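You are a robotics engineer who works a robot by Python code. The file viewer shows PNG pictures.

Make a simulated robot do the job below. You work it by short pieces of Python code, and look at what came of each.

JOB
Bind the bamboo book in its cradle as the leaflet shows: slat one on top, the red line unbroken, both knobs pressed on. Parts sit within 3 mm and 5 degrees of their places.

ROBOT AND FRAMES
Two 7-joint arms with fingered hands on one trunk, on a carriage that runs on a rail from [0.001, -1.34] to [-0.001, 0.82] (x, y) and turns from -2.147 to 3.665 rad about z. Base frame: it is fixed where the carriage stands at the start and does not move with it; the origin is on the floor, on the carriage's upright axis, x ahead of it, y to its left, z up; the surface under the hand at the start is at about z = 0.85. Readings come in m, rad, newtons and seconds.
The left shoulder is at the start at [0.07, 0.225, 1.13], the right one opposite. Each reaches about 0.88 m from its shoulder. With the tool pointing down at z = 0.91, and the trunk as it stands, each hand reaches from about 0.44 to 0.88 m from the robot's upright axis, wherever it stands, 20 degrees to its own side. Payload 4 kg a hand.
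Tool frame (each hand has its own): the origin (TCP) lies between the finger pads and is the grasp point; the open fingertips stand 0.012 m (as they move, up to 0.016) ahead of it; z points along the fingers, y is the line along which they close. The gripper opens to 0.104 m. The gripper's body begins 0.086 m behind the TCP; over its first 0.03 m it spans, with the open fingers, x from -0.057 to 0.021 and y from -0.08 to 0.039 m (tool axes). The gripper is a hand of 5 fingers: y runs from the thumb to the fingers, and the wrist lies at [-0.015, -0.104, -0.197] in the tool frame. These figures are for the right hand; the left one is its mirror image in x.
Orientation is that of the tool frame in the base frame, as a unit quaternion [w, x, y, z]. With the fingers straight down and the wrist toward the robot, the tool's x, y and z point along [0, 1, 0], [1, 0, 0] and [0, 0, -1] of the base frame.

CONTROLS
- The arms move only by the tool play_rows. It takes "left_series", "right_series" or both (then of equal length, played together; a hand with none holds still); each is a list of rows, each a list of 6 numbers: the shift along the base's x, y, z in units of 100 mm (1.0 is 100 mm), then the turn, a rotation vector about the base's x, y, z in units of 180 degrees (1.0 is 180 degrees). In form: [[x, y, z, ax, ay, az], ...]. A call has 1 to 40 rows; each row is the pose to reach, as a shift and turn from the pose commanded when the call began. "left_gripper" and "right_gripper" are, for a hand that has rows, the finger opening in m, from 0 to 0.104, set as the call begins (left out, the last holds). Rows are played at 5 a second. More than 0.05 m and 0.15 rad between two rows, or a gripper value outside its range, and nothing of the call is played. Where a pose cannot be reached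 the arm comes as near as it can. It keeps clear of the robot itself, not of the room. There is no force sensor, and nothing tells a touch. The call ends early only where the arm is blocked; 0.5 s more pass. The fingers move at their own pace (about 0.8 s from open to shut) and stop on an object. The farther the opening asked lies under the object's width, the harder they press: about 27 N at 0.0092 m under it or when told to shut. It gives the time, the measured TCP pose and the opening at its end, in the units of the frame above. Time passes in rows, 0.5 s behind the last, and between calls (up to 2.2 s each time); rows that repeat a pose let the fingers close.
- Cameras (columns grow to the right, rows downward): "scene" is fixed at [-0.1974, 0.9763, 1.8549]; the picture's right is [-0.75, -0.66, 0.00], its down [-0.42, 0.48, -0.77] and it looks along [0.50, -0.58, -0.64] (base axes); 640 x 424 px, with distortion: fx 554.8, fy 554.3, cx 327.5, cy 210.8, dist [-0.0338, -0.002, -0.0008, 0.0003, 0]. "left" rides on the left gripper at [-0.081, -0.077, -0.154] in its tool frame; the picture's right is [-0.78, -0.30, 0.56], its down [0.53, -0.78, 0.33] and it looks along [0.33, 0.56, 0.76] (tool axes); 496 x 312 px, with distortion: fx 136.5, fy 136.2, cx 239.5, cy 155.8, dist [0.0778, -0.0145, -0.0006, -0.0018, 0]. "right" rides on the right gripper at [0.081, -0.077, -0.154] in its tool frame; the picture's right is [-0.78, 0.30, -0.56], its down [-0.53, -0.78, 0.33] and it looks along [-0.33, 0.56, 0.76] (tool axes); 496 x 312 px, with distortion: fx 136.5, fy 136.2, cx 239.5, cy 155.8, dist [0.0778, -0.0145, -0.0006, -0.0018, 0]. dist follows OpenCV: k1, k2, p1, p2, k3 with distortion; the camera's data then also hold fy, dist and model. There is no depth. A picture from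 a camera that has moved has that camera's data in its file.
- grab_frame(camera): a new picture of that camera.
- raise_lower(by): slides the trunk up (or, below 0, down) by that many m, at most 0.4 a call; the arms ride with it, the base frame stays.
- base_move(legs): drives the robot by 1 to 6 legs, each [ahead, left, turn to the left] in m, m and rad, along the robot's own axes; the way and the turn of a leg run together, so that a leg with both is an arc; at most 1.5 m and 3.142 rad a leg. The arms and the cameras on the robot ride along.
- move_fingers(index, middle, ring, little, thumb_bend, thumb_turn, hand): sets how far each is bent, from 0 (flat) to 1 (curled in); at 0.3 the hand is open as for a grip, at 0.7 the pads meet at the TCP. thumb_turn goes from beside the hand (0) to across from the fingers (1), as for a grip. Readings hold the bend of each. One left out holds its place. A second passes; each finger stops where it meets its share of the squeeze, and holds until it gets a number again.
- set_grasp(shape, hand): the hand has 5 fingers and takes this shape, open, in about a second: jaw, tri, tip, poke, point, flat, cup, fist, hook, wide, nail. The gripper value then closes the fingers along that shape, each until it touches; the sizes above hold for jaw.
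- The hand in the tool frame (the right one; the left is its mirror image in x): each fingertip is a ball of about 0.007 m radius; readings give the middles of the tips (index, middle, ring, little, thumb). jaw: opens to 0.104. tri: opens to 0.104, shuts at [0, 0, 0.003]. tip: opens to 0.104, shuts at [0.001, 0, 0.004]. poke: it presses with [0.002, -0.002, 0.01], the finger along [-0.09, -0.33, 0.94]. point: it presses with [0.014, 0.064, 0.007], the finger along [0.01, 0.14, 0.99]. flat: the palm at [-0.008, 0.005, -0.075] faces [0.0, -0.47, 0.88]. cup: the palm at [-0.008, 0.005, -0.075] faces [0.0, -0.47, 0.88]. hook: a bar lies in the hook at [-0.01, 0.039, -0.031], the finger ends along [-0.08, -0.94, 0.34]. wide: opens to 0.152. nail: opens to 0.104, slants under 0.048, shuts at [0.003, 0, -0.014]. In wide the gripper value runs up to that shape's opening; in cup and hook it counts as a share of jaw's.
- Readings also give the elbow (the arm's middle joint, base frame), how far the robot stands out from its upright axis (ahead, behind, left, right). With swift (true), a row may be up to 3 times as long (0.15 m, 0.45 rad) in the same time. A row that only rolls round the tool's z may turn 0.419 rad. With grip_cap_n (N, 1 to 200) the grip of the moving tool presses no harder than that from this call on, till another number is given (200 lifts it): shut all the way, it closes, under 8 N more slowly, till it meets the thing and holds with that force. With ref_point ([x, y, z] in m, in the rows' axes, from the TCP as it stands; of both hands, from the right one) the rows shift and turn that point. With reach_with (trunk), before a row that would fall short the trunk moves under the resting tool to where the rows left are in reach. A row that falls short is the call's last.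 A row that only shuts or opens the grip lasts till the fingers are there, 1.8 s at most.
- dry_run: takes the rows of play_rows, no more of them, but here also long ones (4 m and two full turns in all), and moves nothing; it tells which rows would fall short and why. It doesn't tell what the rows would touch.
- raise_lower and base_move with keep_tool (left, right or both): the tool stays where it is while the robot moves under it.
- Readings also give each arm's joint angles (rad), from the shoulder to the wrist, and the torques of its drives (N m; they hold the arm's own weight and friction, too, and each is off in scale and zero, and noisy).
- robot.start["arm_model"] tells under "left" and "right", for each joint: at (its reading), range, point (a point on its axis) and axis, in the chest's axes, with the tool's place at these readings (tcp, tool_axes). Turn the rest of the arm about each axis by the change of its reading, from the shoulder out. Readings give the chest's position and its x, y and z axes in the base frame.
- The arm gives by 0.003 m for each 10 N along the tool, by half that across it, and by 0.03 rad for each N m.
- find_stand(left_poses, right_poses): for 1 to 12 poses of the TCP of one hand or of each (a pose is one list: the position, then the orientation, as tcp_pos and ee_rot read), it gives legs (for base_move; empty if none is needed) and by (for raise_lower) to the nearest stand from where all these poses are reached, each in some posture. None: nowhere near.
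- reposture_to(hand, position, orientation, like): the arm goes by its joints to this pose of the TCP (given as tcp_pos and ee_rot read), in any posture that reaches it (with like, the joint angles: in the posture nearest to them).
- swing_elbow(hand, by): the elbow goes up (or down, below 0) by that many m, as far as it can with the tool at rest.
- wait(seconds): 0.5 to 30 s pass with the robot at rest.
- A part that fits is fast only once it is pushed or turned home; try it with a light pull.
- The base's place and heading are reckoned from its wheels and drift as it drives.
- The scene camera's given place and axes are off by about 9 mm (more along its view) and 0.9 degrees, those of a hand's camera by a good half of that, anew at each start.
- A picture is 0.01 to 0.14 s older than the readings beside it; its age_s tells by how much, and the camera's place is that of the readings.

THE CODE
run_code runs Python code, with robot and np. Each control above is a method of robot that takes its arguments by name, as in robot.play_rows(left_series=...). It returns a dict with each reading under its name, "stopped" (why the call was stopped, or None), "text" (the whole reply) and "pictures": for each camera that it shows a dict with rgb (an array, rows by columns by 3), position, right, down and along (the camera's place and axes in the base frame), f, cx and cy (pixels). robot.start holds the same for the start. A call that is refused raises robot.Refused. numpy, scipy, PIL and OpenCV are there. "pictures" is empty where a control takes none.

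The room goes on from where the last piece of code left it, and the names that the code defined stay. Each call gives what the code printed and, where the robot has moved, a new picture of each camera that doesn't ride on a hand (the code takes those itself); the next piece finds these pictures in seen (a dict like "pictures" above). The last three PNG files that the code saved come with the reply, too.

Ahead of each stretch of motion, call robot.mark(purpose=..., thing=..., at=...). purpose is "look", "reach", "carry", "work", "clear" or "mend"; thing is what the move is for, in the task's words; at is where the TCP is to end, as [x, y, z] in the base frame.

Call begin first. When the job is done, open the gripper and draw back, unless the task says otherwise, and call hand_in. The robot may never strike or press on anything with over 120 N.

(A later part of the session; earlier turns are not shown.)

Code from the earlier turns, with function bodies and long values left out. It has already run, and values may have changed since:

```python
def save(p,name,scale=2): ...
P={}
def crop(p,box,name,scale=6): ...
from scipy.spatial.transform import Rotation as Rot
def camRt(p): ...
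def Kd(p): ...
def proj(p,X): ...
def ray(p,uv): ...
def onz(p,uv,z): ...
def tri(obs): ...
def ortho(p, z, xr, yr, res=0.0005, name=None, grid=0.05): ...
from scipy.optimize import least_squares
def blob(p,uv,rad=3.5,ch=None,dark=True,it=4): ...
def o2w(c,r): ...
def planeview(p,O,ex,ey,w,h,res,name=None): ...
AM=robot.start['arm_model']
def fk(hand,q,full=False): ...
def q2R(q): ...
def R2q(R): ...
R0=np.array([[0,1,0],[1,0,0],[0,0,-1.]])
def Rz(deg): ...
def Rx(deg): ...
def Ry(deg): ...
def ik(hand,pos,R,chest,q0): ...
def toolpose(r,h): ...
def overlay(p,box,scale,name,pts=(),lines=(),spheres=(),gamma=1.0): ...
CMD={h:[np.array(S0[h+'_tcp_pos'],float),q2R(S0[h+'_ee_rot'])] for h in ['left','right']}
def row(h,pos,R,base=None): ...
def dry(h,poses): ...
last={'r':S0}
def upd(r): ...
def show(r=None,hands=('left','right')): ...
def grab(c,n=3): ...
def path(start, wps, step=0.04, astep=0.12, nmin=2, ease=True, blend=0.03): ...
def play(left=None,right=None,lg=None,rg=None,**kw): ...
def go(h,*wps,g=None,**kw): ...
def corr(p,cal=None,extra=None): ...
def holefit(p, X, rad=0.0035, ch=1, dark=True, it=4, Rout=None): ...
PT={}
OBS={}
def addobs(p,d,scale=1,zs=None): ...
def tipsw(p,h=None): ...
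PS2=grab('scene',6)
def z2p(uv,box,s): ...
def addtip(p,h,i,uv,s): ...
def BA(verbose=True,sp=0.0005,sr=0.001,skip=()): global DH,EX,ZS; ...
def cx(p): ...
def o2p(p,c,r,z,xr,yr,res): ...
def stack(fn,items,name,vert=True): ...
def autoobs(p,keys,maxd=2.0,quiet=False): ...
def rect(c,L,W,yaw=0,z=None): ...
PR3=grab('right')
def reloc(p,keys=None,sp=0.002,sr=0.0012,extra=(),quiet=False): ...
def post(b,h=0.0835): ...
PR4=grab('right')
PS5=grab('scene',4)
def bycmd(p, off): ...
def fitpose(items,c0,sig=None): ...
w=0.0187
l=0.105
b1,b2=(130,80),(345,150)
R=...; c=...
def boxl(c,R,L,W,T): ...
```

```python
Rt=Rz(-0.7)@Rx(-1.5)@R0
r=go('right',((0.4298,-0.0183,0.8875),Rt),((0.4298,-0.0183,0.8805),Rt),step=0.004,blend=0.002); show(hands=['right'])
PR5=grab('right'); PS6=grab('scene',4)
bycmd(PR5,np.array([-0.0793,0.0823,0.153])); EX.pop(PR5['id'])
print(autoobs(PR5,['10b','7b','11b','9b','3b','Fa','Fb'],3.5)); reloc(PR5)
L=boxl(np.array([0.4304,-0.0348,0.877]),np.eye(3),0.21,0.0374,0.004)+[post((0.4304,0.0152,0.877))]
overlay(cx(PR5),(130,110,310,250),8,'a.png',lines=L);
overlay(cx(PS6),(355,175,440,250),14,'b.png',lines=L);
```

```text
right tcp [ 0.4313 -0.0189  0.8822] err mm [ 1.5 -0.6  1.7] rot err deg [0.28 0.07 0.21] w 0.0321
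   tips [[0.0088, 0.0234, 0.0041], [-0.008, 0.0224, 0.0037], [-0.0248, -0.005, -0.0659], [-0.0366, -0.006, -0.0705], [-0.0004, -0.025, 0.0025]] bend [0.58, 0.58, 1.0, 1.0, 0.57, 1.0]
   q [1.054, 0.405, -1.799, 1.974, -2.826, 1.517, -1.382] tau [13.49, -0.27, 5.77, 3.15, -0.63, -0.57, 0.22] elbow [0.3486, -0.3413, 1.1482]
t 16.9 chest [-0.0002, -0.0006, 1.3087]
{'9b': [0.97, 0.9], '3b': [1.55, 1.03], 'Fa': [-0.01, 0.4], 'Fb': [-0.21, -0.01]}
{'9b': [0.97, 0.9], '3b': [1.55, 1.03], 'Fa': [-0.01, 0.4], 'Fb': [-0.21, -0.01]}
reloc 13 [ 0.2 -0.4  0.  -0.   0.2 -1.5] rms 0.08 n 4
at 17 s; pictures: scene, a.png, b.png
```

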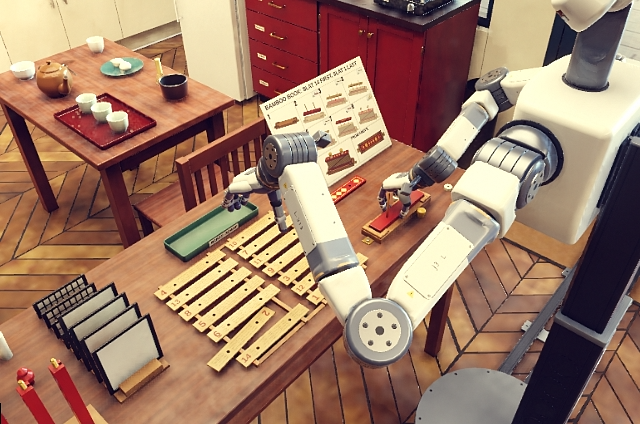

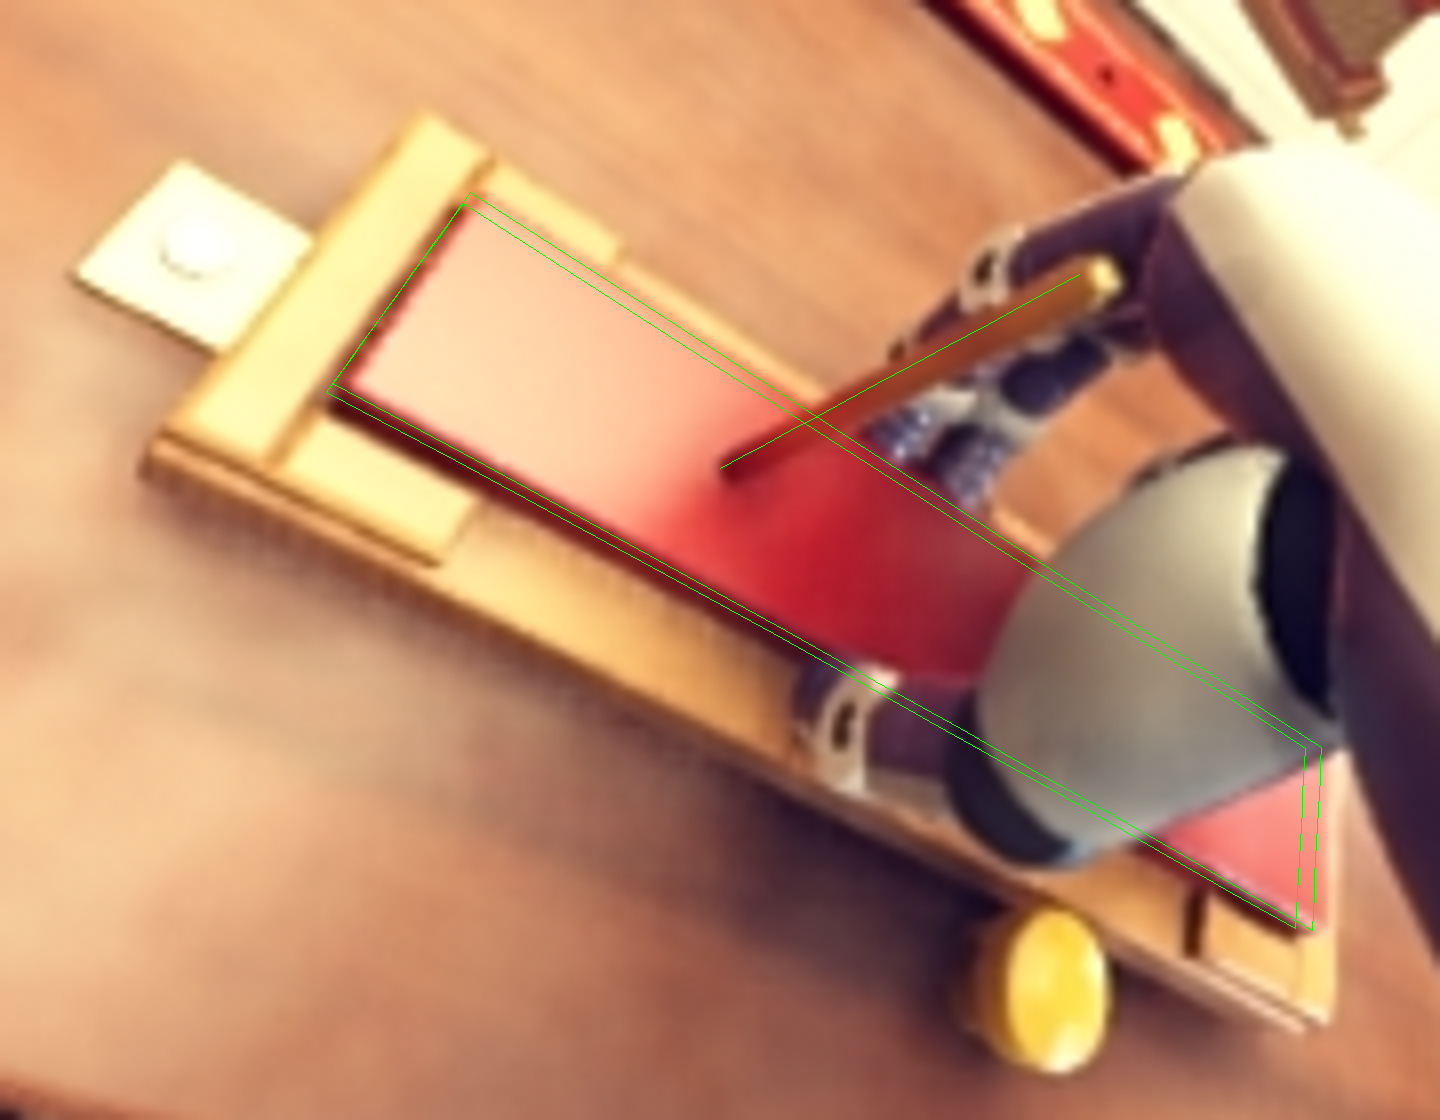

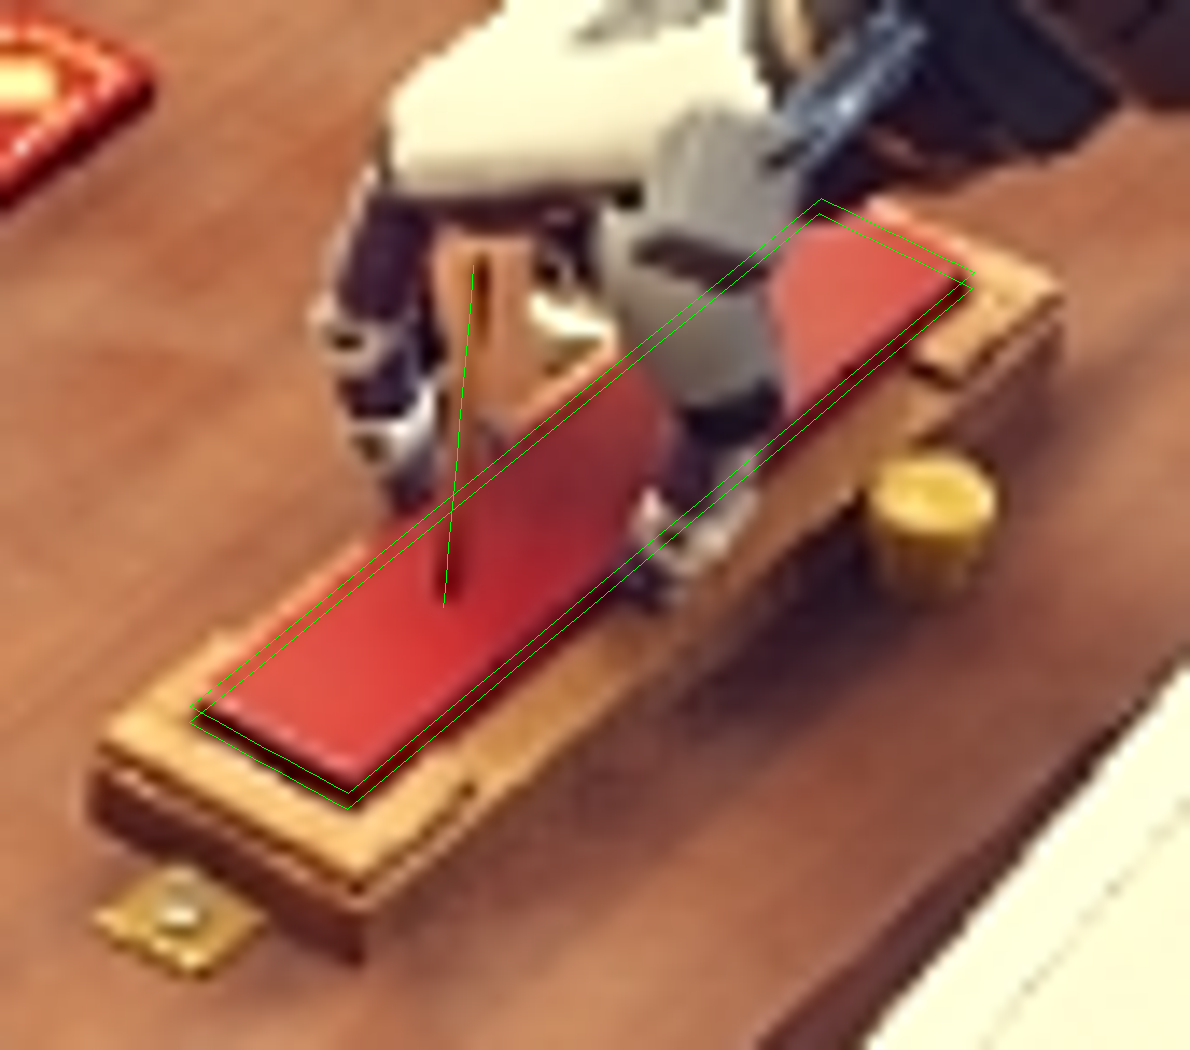

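```python
OBSP=(np.array([0.511,-0.178,0.897]),Rz(90)@R0)
ps=path(CMD['right'],[((0.432,-0.018,0.99),R0),((0.51,-0.12,0.99),Rz(60)@R0),OBSP],step=0.04,astep=0.13)
print(len(ps)); dry('right',ps)
q=np.array(last['r']['right_joint angles'])
for p,R in ps[::3]+[ps[-1]]:
    q,e,mg=ik('right',p,R,np.array([0,0,1.309]),q); print(p.round(3),q.round(2),round(e,2),round(mg,2))
for z in [0.856]:
    stack(lambda p:ortho(cx(p),z,(0.35,0.47),(0.14,0.62),0.0003,'t.png',grid=0.02),[P['left'],P['scene'],PS2],'a.png')
```

```text
17
right hand would fall short: row 12, 13, 14, 15, 16, 17 (row 12: joint 7 at its end (1 is at the shoulder); short by 0.005 m and 0.035 rad; another posture of the arm reaches the last pose; with reach_with the robot looks for a place from which the rows are in reach)
right fingertips at the last pose, as now bent (base frame): [[0.504, -0.155, 0.892], [0.521, -0.155, 0.892], [0.538, -0.183, 0.961], [0.55, -0.184, 0.967], [0.513, -0.203, 0.893]]
[ 0.43  -0.018  0.899] [ 1.41  0.28 -2.13  2.02 -2.62  1.4  -1.06] 0.0 0.24
[ 0.438 -0.026  0.99 ] [ 1.57  0.41 -2.    2.18 -2.47  1.39 -1.23] 0.0 0.33
[ 0.465 -0.062  0.99 ] [ 1.33  0.71 -1.72  2.16 -2.51  1.13 -1.92] 0.0 0.35
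[ 0.493 -0.098  0.99 ] [ 1.51  0.83 -1.89  2.02 -2.16  0.69 -2.5 ] 0.0 0.49
[ 0.51  -0.136  0.965] [ 1.93  0.61 -2.57  1.9  -1.7   0.1  -3.  ] 2.57 0.0
[ 0.511 -0.173  0.905] [ 1.74  0.64 -2.57  1.83 -2.12  0.01 -3.  ] 7.88 0.0
[ 0.511 -0.178  0.897] [ 1.65  0.62 -2.57  1.53 -2.86 -0.42 -2.28] 5.82 0.0
at 17 s; pictures: scene, a.png
```

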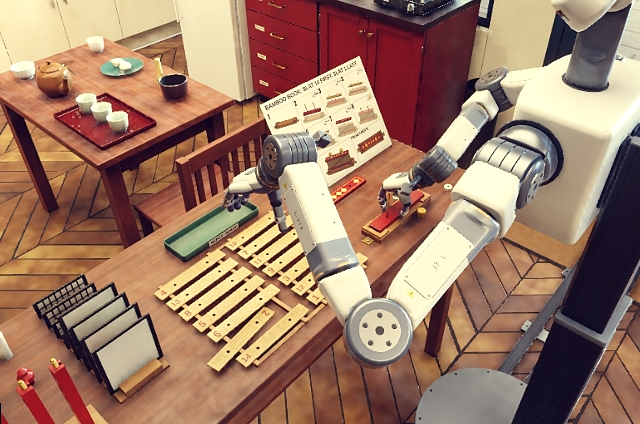

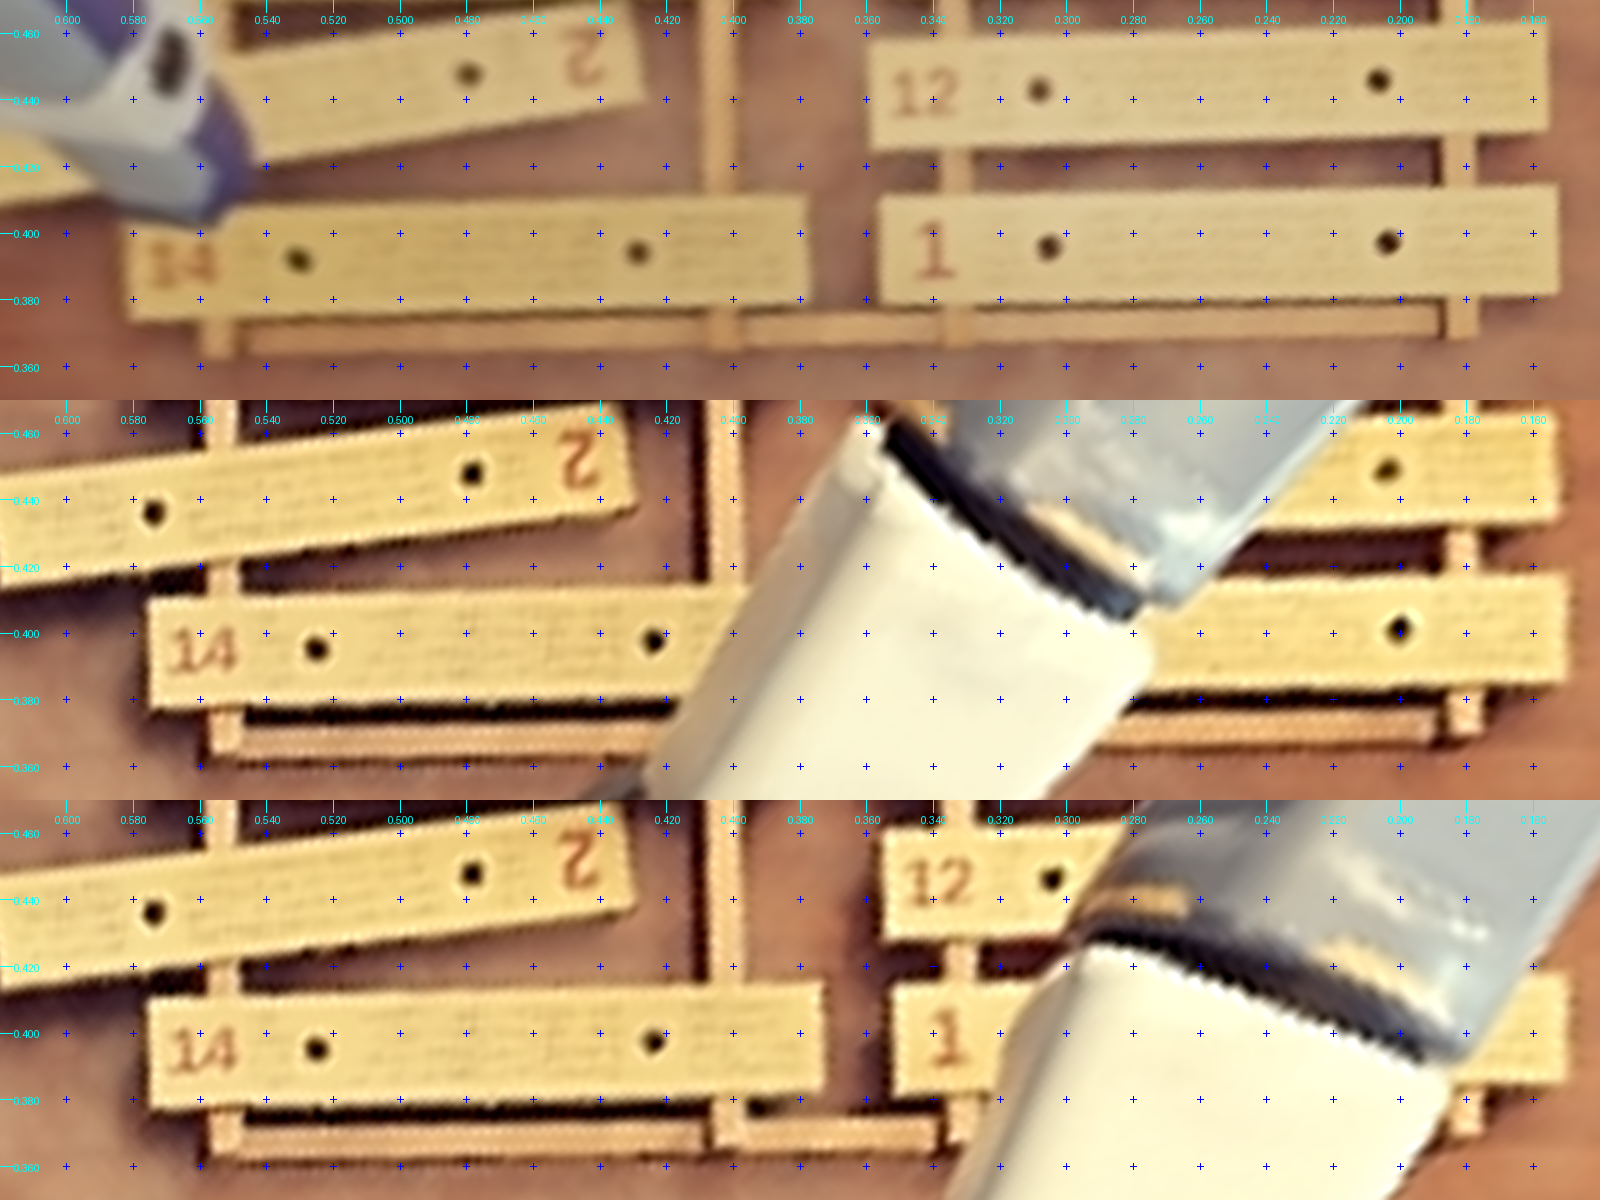

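```python
CH=np.array([0,0,1.309])
def iks(h,pos,R,n=12,ch=None,seed=0):
    rg=np.array(AM[h]['range']); rs=np.random.RandomState(seed); out=[]
    for i in range(n):
        q0=rg[:,0]+(rg[:,1]-rg[:,0])*rs.uniform(0.15,0.85,7); q0[2]=rs.uniform(-2,0.3); q0[0]=rs.uniform(0,1.8); q0[1]=rs.uniform(0,1.2)
        q,e,mg=ik(h,np.array(pos),R,CH if ch is None else ch,q0)
        if e<0.05 and not any(np.abs(q-o[0]).max()<0.7 for o in out): out.append((q,mg))
    return out
for nm,h,pos,R in [('obs','right',OBSP[0],OBSP[1]),('front','right',(0.612,0.005,0.865),R0),('top','right',(0.43,-0.025,0.96),R0),('W1 R+90','right',(0.479,-0.103,0.85),Rz(90)@R0),('W1 L-90','left',(0.479,-0.103,0.85),Rz(-90)@R0),
   ('K1 R-90','right',(0.384,-0.085,0.865),Rz(-90)@R0),('K1 L+90','left',(0.384,-0.085,0.865),Rz(90)@R0),('K1 R+90 tilt','right',(0.384,-0.085,0.865),Ry(-25)@Rz(90)@R0),
   ('s2 L180','left',(0.439,0.528,0.865),Rz(190)@R0),('post L180','left',(0.43,-0.03,0.96),Rz(180)@R0)]:
    print(nm)
    for q,mg in iks(h,pos,R): print('    ',q.round(2),round(mg,2),'elbow',(fk(h,q,True)[2][3]+CH).round(2))
```

```text
obs
     [ 1.71 -0.35  2.52  1.51  1.66  1.27  0.39] 0.05 elbow [ 0.39 -0.12  1.34]
     [ 1.    0.83 -1.37  1.51 -1.34  0.97  2.  ] 1.0 elbow [ 0.28 -0.46  1.18]
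     [ 0.79  0.78 -1.05  1.51  1.63 -1.12 -1.12] 0.88 elbow [ 0.26 -0.45  1.14]
front
     [ 0.88  0.21 -1.3   1.32  0.3  -1.2   1.18] 0.61 elbow [ 0.33 -0.28  1.1 ]
     [ 1.31  0.18 -1.96  1.32 -2.48  0.99 -1.52] 0.38 elbow [ 0.39 -0.27  1.21]
top
     [ 0.13  0.01 -0.67  2.15 -0.31 -1.72  0.56] 0.29 elbow [ 0.13 -0.22  0.97]
     [ 1.53  0.35 -2.06  2.15 -2.52  1.43 -1.1 ] 0.35 elbow [ 0.39 -0.33  1.29]
     [ 1.27  0.44 -1.8   2.15  0.51 -1.58  1.81] 0.37 elbow [ 0.37 -0.35  1.21]
W1 R+90
     [ 0.84  0.7  -1.31  1.56 -1.59  0.9   2.18] 0.82 elbow [ 0.28 -0.43  1.13]
     [ 0.68  0.65 -1.06  1.56  1.42 -1.04 -0.98] 0.96 elbow [ 0.25 -0.42  1.1 ]
W1 L-90
     [ 1.6  -0.11 -2.57  1.32 -2.82 -0.22 -1.78] 0.0 elbow [0.41 0.18 1.3 ]
     [ 0.75  0.16 -1.16  1.32 -2.01  1.03  2.45] 0.55 elbow [0.31 0.26 1.07]
     [ 0.86  0.2  -1.33  1.32  1.25 -0.91 -0.64] 0.6 elbow [0.33 0.27 1.09]
K1 R-90
     [-0.03 -0.36 -0.44  1.73 -1.02 -2.01  1.69] 0.0 elbow [ 0.08 -0.1   0.99]
     [ 1.39  0.11 -2.16  1.73 -1.77  1.65  0.17] 0.36 elbow [ 0.4  -0.25  1.24]
     [ 1.43  0.09 -2.21  1.73  1.41 -1.6  -2.97] 0.03 elbow [ 0.4  -0.24  1.25]
K1 L+90
     [ 1.22 -0.31 -2.    1.2  -1.75  1.81  0.05] 0.09 elbow [0.37 0.1  1.19]
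K1 R+90 tilt
     [-0.11  0.47 -0.47  2.12 -2.44  1.09  2.01] 0.39 elbow [ 0.05 -0.37  1.  ]
     [ 0.35  0.85 -1.09  2.12  0.64 -0.74 -0.59] 0.39 elbow [ 0.16 -0.47  1.09]
s2 L180
     [ 1.25  0.13  1.91  0.86  1.15  1.59 -0.78] 0.42 elbow [0.39 0.29 1.2 ]
     [ 1.19  0.11  1.79  0.86 -1.87 -1.64  2.34] 0.37 elbow [0.38 0.28 1.18]
     [ 1.22  0.93 -1.84  0.86 -1.31  1.66  0.07] 0.35 elbow [0.27 0.49 1.23]
post L180
     [ 1.35  0.09 -1.72  1.25  2.01 -1.61 -2.01] 0.4 elbow [0.4  0.24 1.23]
     [ 1.43  0.08 -1.84  1.25 -1.03  1.54  1.1 ] 0.47 elbow [0.41 0.23 1.25]
at 17 s; pictures: none, as the robot has not moved
```

```python
def fakecam(h,t,R):
    p=dict(P[h]); Rm=camRt(P[h])[0]@R0; m=np.array([0.081 if h=='right' else -0.081,-0.077,-0.154])
    p['position']=t+R@m; p['right'],p['down'],p['along']=Rm@R.T; return corr(p)
TG=np.array([[0.4304,0.015,0.965],[0.4304,-0.085,0.965],[0.4304,0.015,0.88],[0.4304,-0.085,0.88],[0.4304,-0.135,0.965],[0.4304,0.065,0.965]])
qn=np.array(last['r']['right_joint angles']); res=[]
for yaw in [20,35,45,55]:
  for roll in [0,15,30,45]:
    for pit in [-30,-15,0]:
      R=Rx(roll)@Rz(yaw)@Ry(pit)@R0
      for cam in [(0.43,-0.23,1.04),(0.40,-0.24,1.04),(0.46,-0.23,1.04),(0.43,-0.25,1.06)]:
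        t=np.array(cam)-R@np.array([0.081,-0.077,-0.154])
        if t[2]<0.89 or t[0]>0.61: continue
        uv=proj(fakecam('right',t,R),TG)
        mg=min(uv[:,0].min(),uv[:,1].min(),312-uv[:,1].max())
        if mg<12 or np.any((uv[:,0]>215)&(uv[:,1]>115)): continue
        q,e,m=ik('right',t,R,CH,qn)
        if e<0.05: res.append((round(m,2),round(mg),yaw,roll,pit,cam,t.round(3),q.round(2),uv[:2].round()))
res.sort(key=lambda x:-x[0])
for x in res[:25]: print(*x[:8],x[8].tolist())
print(len(res))
```

```text
0.65 18 35 45 -15 (0.43, -0.23, 1.04) [ 0.57  -0.139  0.948] [ 0.98  0.93 -1.71  1.52 -2.21 -0.51 -2.3 ] [[40.0, 173.0], [61.0, 212.0]]
0.64 71 20 45 0 (0.4, -0.24, 1.04) [ 0.5   -0.166  0.896] [ 1.05  1.04 -1.87  1.68 -2.22 -0.26 -2.13] [[85.0, 125.0], [127.0, 147.0]]
0.63 13 20 45 -15 (0.4, -0.24, 1.04) [ 0.535 -0.175  0.923] [ 0.52  1.02 -1.18  1.68 -2.18 -0.22 -2.38] [[31.0, 169.0], [85.0, 190.0]]
0.63 40 20 45 0 (0.43, -0.23, 1.04) [ 0.53  -0.156  0.896] [ 1.12  0.96 -1.93  1.59 -2.22 -0.28 -2.07] [[52.0, 138.0], [91.0, 170.0]]
0.63 55 35 45 -15 (0.4, -0.24, 1.04) [ 0.54  -0.149  0.948] [ 0.9   1.   -1.65  1.61 -2.23 -0.5  -2.35] [[82.0, 162.0], [115.0, 188.0]]
0.63 19 35 45 -15 (0.43, -0.25, 1.06) [ 0.57  -0.159  0.968] [ 1.04  0.98 -1.76  1.55 -2.23 -0.52 -2.25] [[45.0, 184.0], [65.0, 222.0]]
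0.57 46 35 30 -15 (0.4, -0.24, 1.04) [ 0.54  -0.176  0.928] [ 0.93  1.06 -1.63  1.67 -2.29 -0.26 -2.44] [[59.0, 103.0], [96.0, 139.0]]
0.57 16 45 45 -15 (0.43, -0.23, 1.04) [ 0.568 -0.122  0.966] [ 1.08  0.88 -1.83  1.47 -2.29 -0.65 -2.29] [[73.0, 168.0], [81.0, 206.0]]
0.56 50 45 45 -15 (0.4, -0.24, 1.04) [ 0.538 -0.132  0.966] [ 1.03  0.96 -1.79  1.57 -2.3  -0.64 -2.33] [[109.0, 162.0], [131.0, 189.0]]
0.55 50 20 45 0 (0.43, -0.25, 1.06) [ 0.53  -0.176  0.916] [ 1.22  1.01 -2.01  1.62 -2.27 -0.3  -1.98] [[63.0, 148.0], [98.0, 178.0]]
0.55 17 45 45 -15 (0.43, -0.25, 1.06) [ 0.568 -0.142  0.986] [ 1.14  0.94 -1.87  1.51 -2.31 -0.66 -2.24] [[75.0, 178.0], [82.0, 217.0]]
0.52 60 45 30 -15 (0.43, -0.23, 1.04) [ 0.568 -0.145  0.94 ] [ 1.19  0.92 -1.92  1.53 -2.35 -0.44 -2.35] [[63.0, 108.0], [73.0, 149.0]]
0.51 87 35 45 0 (0.43, -0.23, 1.04) [ 0.54  -0.137  0.915] [ 1.23  0.88 -2.05  1.51 -2.35 -0.46 -2.07] [[93.0, 129.0], [113.0, 162.0]]
0.5 109 35 45 0 (0.4, -0.24, 1.04) [ 0.51  -0.147  0.915] [ 1.19  0.97 -2.02  1.61 -2.36 -0.44 -2.13] [[122.0, 123.0], [149.0, 148.0]]
0.5 95 45 30 -15 (0.4, -0.24, 1.04) [ 0.538 -0.155  0.94 ] [ 1.13  1.01 -1.87  1.63 -2.36 -0.42 -2.39] [[102.0, 110.0], [124.0, 142.0]]
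0.5 37 55 30 -30 (0.4, -0.24, 1.04) [ 0.549 -0.131  0.993] [ 1.04  0.97 -1.74  1.57 -2.37 -0.68 -2.49] [[99.0, 156.0], [112.0, 188.0]]
0.5 14 55 45 -15 (0.43, -0.23, 1.04) [ 0.562 -0.106  0.982] [ 1.16  0.84 -1.92  1.43 -2.36 -0.77 -2.3 ] [[101.0, 166.0], [99.0, 203.0]]
0.49 62 45 30 -15 (0.43, -0.25, 1.06) [ 0.568 -0.165  0.96 ] [ 1.27  0.97 -1.98  1.56 -2.38 -0.46 -2.28] [[65.0, 119.0], [73.0, 159.0]]
0.48 19 45 15 -15 (0.43, -0.23, 1.04) [ 0.568 -0.174  0.922] [ 1.31  0.94 -2.03  1.6  -2.38 -0.22 -2.41] [[50.0, 35.0], [62.0, 86.0]]
0.48 36 45 30 -30 (0.4, -0.24, 1.04) [ 0.559 -0.154  0.98 ] [ 0.85  1.01 -1.52  1.61 -2.31 -0.53 -2.53] [[57.0, 150.0], [82.0, 185.0]]
0.48 44 55 45 -15 (0.4, -0.24, 1.04) [ 0.532 -0.116  0.982] [ 1.12  0.92 -1.89  1.53 -2.38 -0.75 -2.34] [[131.0, 164.0], [145.0, 192.0]]
0.48 16 55 45 -15 (0.43, -0.25, 1.06) [ 0.562 -0.126  1.002] [ 1.21  0.89 -1.94  1.47 -2.38 -0.78 -2.25] [[100.0, 176.0], [97.0, 213.0]]
0.47 52 35 45 0 (0.46, -0.23, 1.04) [ 0.57  -0.137  0.915] [ 1.27  0.81 -2.09  1.4  -2.37 -0.51 -1.99] [[52.0, 134.0], [54.0, 178.0]]
0.47 89 35 45 0 (0.43, -0.25, 1.06) [ 0.54  -0.157  0.935] [ 1.3   0.94 -2.1   1.55 -2.4  -0.48 -2.  ] [[98.0, 138.0], [116.0, 171.0]]
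0.46 32 45 15 -15 (0.4, -0.24, 1.04) [ 0.538 -0.184  0.922] [ 1.26  1.03 -1.97  1.69 -2.4  -0.19 -2.46] [[94.0, 47.0], [118.0, 92.0]]
58
at 17 s; pictures: none, as the robot has not moved
```

```python
Ro=Rx(40)@Rz(35)@Ry(-3)@R0; to=np.array([0.412,-0.24,1.045])-Ro@np.array([0.081,-0.077,-0.154]); print(to, proj(fakecam('right',to,Ro),TG).round())
OBSP=(to,Ro)
psR=path(CMD['right'],[((0.432,-0.018,0.995),R0),((0.515,-0.09,0.99),Rx(15)@Rz(15)@R0),OBSP],step=0.035,astep=0.11)
print(len(psR)); dry('right',psR)
def slatpose(n):
    a,b=PT[f'{n}a'],PT[f'{n}b']; d=a-b; return (a+b)/2,np.degrees(np.arctan2(-d[0],d[1]))
for n in range(14,0,-1): print(n,*[np.round(v,4) for v in slatpose(n)])
```

```text
[ 0.52805011 -0.15723717  0.91894967] [[ 96. 117.]
 [123. 149.]
 [119. 169.]
 [144. 207.]
 [145. 174.]
 [ 87. 107.]]
14
every row is in reach
right fingertips at the last pose, as now bent (base frame): [[0.543, -0.14, 0.929], [0.553, -0.151, 0.92], [0.537, -0.219, 0.951], [0.543, -0.23, 0.948], [0.509, -0.166, 0.905]]
14 [0.3929 0.4777 0.8622] 1.2969
13 [0.6286 0.4833 0.8622] 0.7161
12 [0.4435 0.2587 0.8622] 1.5271
11 [0.585  0.2632 0.8621] 0.8321
10 [0.6792 0.2625 0.8622] 1.5403
9 [0.5377 0.2623 0.8621] 0.4146
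8 [0.5816 0.4834 0.8622] 0.5432
7 [0.6321 0.2615 0.8621] 1.6851
6 [0.4873 0.4781 0.8622] 0.7823
5 [0.5342 0.4813 0.8622] 1.4149
4 [0.6758 0.4835 0.8622] 0.8417
3 [0.4905 0.257  0.8622] 1.6545
2 [0.4389 0.5282 0.861 ] 9.6328
1 [0.3963 0.2557 0.8622] 0.9126
at 17 s; pictures: scene
```

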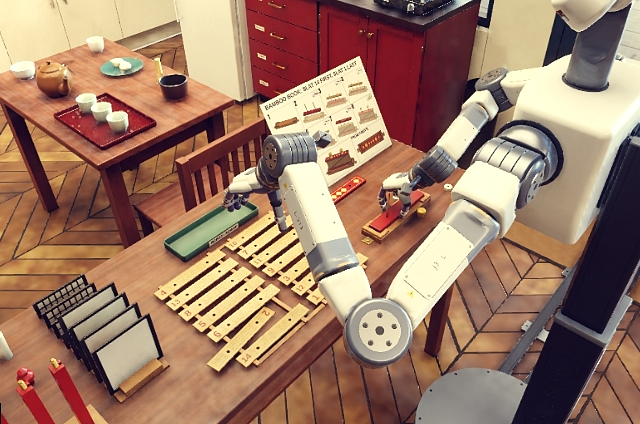

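```python
robot.mark(purpose='clear',thing='back cover with the posts',at=OBSP[0].round(3).tolist())
r=play(rg=0.05); show(hands=['right'])
r=play(right=path(CMD['right'],[((0.432,-0.018,0.995),R0),((0.515,-0.09,0.99),Rx(15)@Rz(15)@R0),OBSP],step=0.035,astep=0.11))
robot.mark(purpose='reach',thing='slat 14',at=[0.393,0.467,0.865])
upd(robot.set_grasp(shape='tri',hand='left'))
r=go('left',((0.393,0.467,0.97),Rz(1.3)@R0),((0.393,0.467,0.90),Rz(1.3)@R0),g=0.038); show()
PO1=grab('right',5); PL2=grab('left'); PS7=grab('scene',6)
overlay(corr(PO1),(0,40,300,280),5,'a.png',pts=[PT[k] for k in PT],lines=L+[post((0.4304,-0.0848,0.877))]);
overlay(corr(PL2),(100,0,496,312),4,'b.png',pts=[PT[k] for k in PT],spheres=[(x,0.007) for x in tipsw(PL2)]);
```

```text
right tcp [ 0.4324 -0.0188  0.8803] err mm [ 2.6 -0.5 -0.2] rot err deg [0.28 0.08 0.37] w 0.0508
   tips [[0.0085, 0.0326, 0.0035], [-0.0085, 0.0322, 0.0041], [-0.0251, -0.0068, -0.0572], [-0.0357, -0.0082, -0.0636], [-0.0002, -0.0324, 0.003]] bend [0.5, 0.51, 0.97, 0.98, 0.5, 1.0]
   q [1.051, 0.405, -1.801, 1.97, -2.829, 1.515, -1.382] tau [13.94, -0.7, 6.39, 2.93, -0.35, -0.39, 0.14] elbow [0.3461, -0.3425, 1.145]
t 18.2 chest [-0.0001, -0.0004, 1.3087]
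left tcp [0.3924 0.4664 0.9005] err mm [-0.6 -0.6  0.5] rot err deg [-0.16 -0.   -0.33] w 0.0376
   tips [[-0.0093, 0.0256, 0.0035], [0.0087, 0.0258, 0.0038], [0.0252, -0.0072, -0.0555], [0.0367, -0.008, -0.0624], [0.0002, -0.0273, 0.0027]] bend [0.56, 0.56, 0.95, 0.96, 0.55, 1.0]
   q [-0.454, 0.672, 0.447, 1.969, 0.815, -1.058, -0.063] tau [2.45, 9.71, 5.92, 5.34, 0.12, 0.68, 0.01] elbow [-0.0305, 0.4424, 1.0675]
right tcp [ 0.5282 -0.1579  0.9166] err mm [ 0.1 -0.7 -2.3] rot err deg [ 0.02  0.06 -0.01] w 0.051
   tips [[0.0095, 0.0325, 0.004], [-0.0084, 0.0334, 0.0037], [-0.0246, -0.0071, -0.0563], [-0.0361, -0.0085, -0.0624], [-0.0002, -0.0324, 0.003]] bend [0.51, 0.5, 0.95, 0.96, 0.51, 1.0]
   q [1.145, 0.981, -1.92, 1.59, -2.454, -0.367, -2.082] tau [13.8, 3.53, 7.2, 1.95, 0.39, -1.49, 0.09] elbow [0.2534, -0.4962, 1.2203]
t 24.4 chest [0.0001, -0.0003, 1.3105]
at 24 s; pictures: scene, a.png, b.png
```

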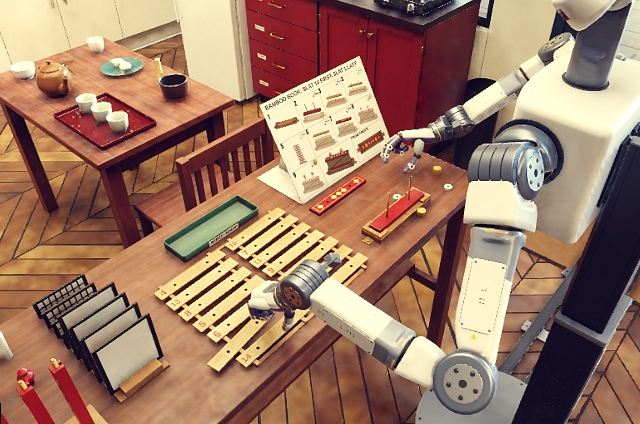

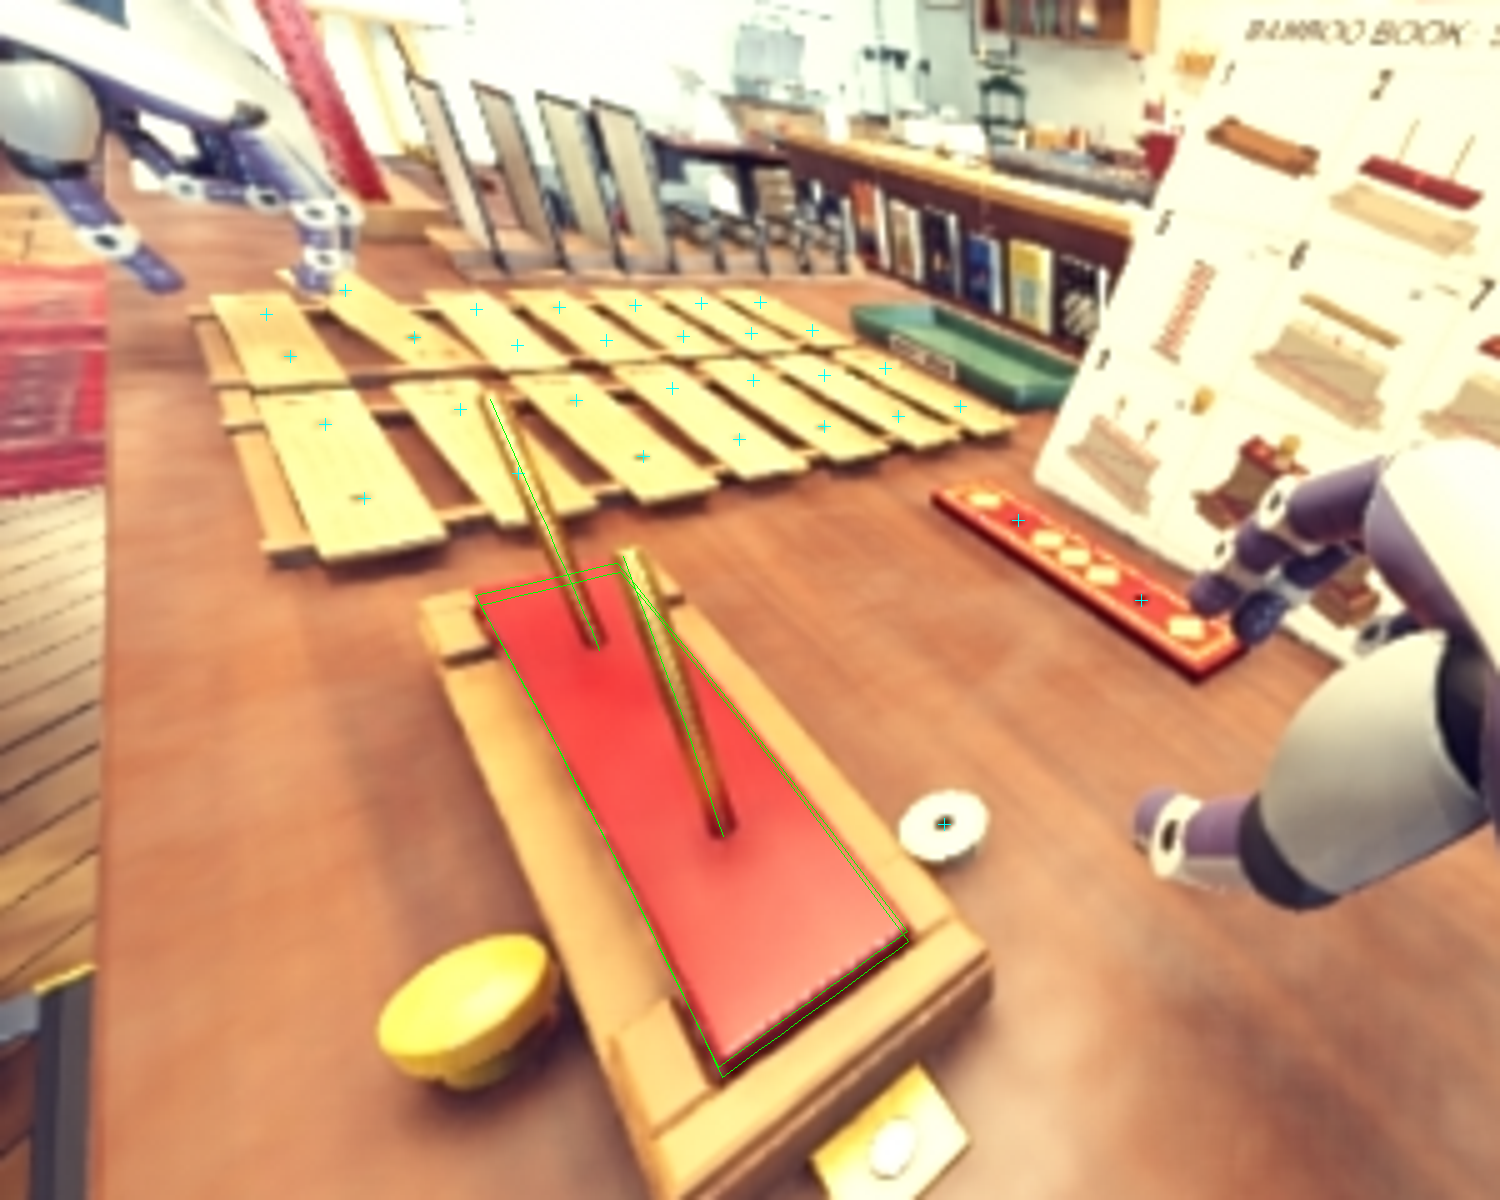

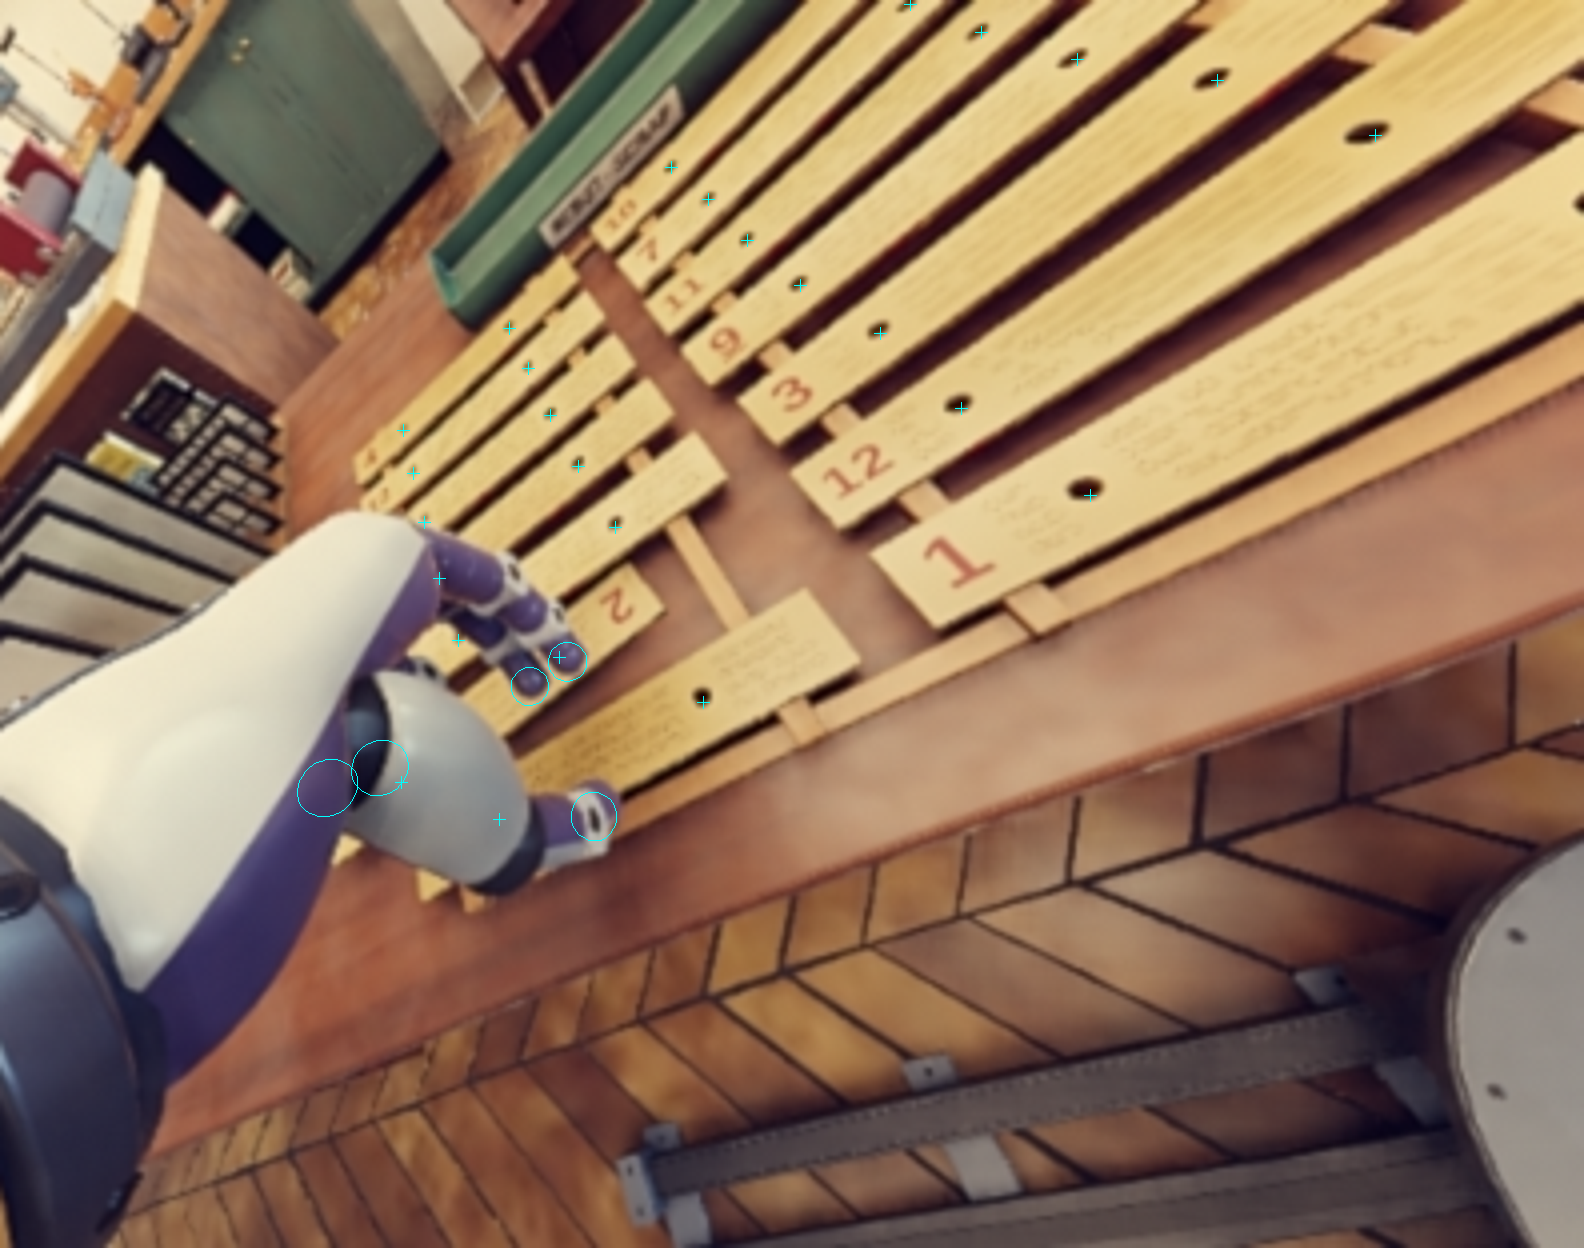

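```python
print(autoobs(PL2,['14b','1a','12a','12b','3a','3b','9a','9b','11a','11b','7a','6b','5b','8b'],3.0))
print(autoobs(PO1,['W1','Fa','Fb','1b','3b'],1.5))
print(autoobs(PS7,['Fa','Fb','W1','W2','10a','10b','7a','7b','11a','11b','9a','9b','3a','3b','12b','1b','4a','4b','13a','13b','8a','8b','5a','5b','6a','2a'],1.0))
overlay(corr(PO1),(85,105,160,220),11,'a.png',gamma=1.3);
overlay(corr(PS7),(355,160,460,250),12,'b.png');
overlay(corr(PL2),(220,140,340,240),11,'c.png',spheres=[(x,0.007) for x in tipsw(PL2)]);
```

```text
{'14b': [-0.27, -1.5], '1a': [-1.23, -1.49], '12a': [-0.77, -1.11], '12b': [-2.23, -0.64], '3a': [-0.62, -1.02], '3b': [-1.46, -0.43], '9a': [-0.51, -0.6], '9b': [-1.18, -0.2], '11a': [-0.24, -0.56], '7a': [-0.06, -0.44], '6b': [-0.0, -1.06], '5b': [-0.12, -1.0], '8b': [-0.01, -0.53]}
{'14b': [-0.27, -1.5], '1a': [-1.23, -1.49], '12a': [-0.77, -1.11], '12b': [-2.23, -0.64], '3a': [-0.62, -1.02], '3b': [-1.46, -0.43], '9a': [-0.51, -0.6], '9b': [-1.18, -0.2], '11a': [-0.24, -0.56], '7a': [-0.06, -0.44], '6b': [-0.0, -1.06], '5b': [-0.12, -1.0], '8b': [-0.01, -0.53]}
{'W1': [-0.08, -0.26], 'Fa': [-0.3, 0.17], 'Fb': [-0.15, -0.13], '1b': [-1.17, -0.01], '3b': [-0.35, 0.13]}
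{'W1': [-0.08, -0.26], 'Fa': [-0.3, 0.17], 'Fb': [-0.15, -0.13], '1b': [-1.17, -0.01], '3b': [-0.35, 0.13]}
{'Fa': [-0.0, -0.02], 'Fb': [-0.16, -0.16], 'W1': [0.06, -0.0], 'W2': [-0.01, 0.0], '10a': [0.04, 0.02], '10b': [-0.04, -0.07], '7a': [0.13, 0.11], '7b': [-0.05, 0.08], '11a': [-0.07, 0.02], '11b': [-0.17, 0.09], '9a': [0.03, -0.0], '9b': [0.08, 0.08], '3a': [0.9, 0.22], '3b': [-0.04, -0.05], '1b': [0.02, -0.15], '4a': [-0.03, -0.04], '4b': [-0.01, -0.08], '13a': [0.05, 0.07], '13b': [-0.05, 0.04], '8a': [-0.02, -0.03], '8b': [0.05, 0.07], '5a': [0.02, -0.09], '5b': [-0.13, 0.01], '6a': [-0.07, -0.04], '2a': [0.03, 0.03]}
{'Fa': [-0.0, -0.02], 'Fb': [-0.16, -0.16], 'W1': [0.06, -0.0], 'W2': [-0.01, 0.0], '10a': [0.04, 0.02], '10b': [-0.04, -0.07], '7a': [0.13, 0.11], '7b': [-0.05, 0.08], '11a': [-0.07, 0.02], '11b': [-0.17, 0.09], '9a': [0.03, -0.0], '9b': [0.08, 0.08], '3a': [0.9, 0.22], '3b': [-0.04, -0.05], '1b': [0.02, -0.15], '4a': [-0.03, -0.04], '4b': [-0.01, -0.08], '13a': [0.05, 0.07], '13b': [-0.05, 0.04], '8a': [-0.02, -0.03], '8b': [0.05, 0.07], '5a': [0.02, -0.09], '5b': [-0.13, 0.01], '6a': [-0.07, -0.04], '2a': [0.03, 0.03]}
at 24 s; pictures: a.png, b.png, c.png
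```

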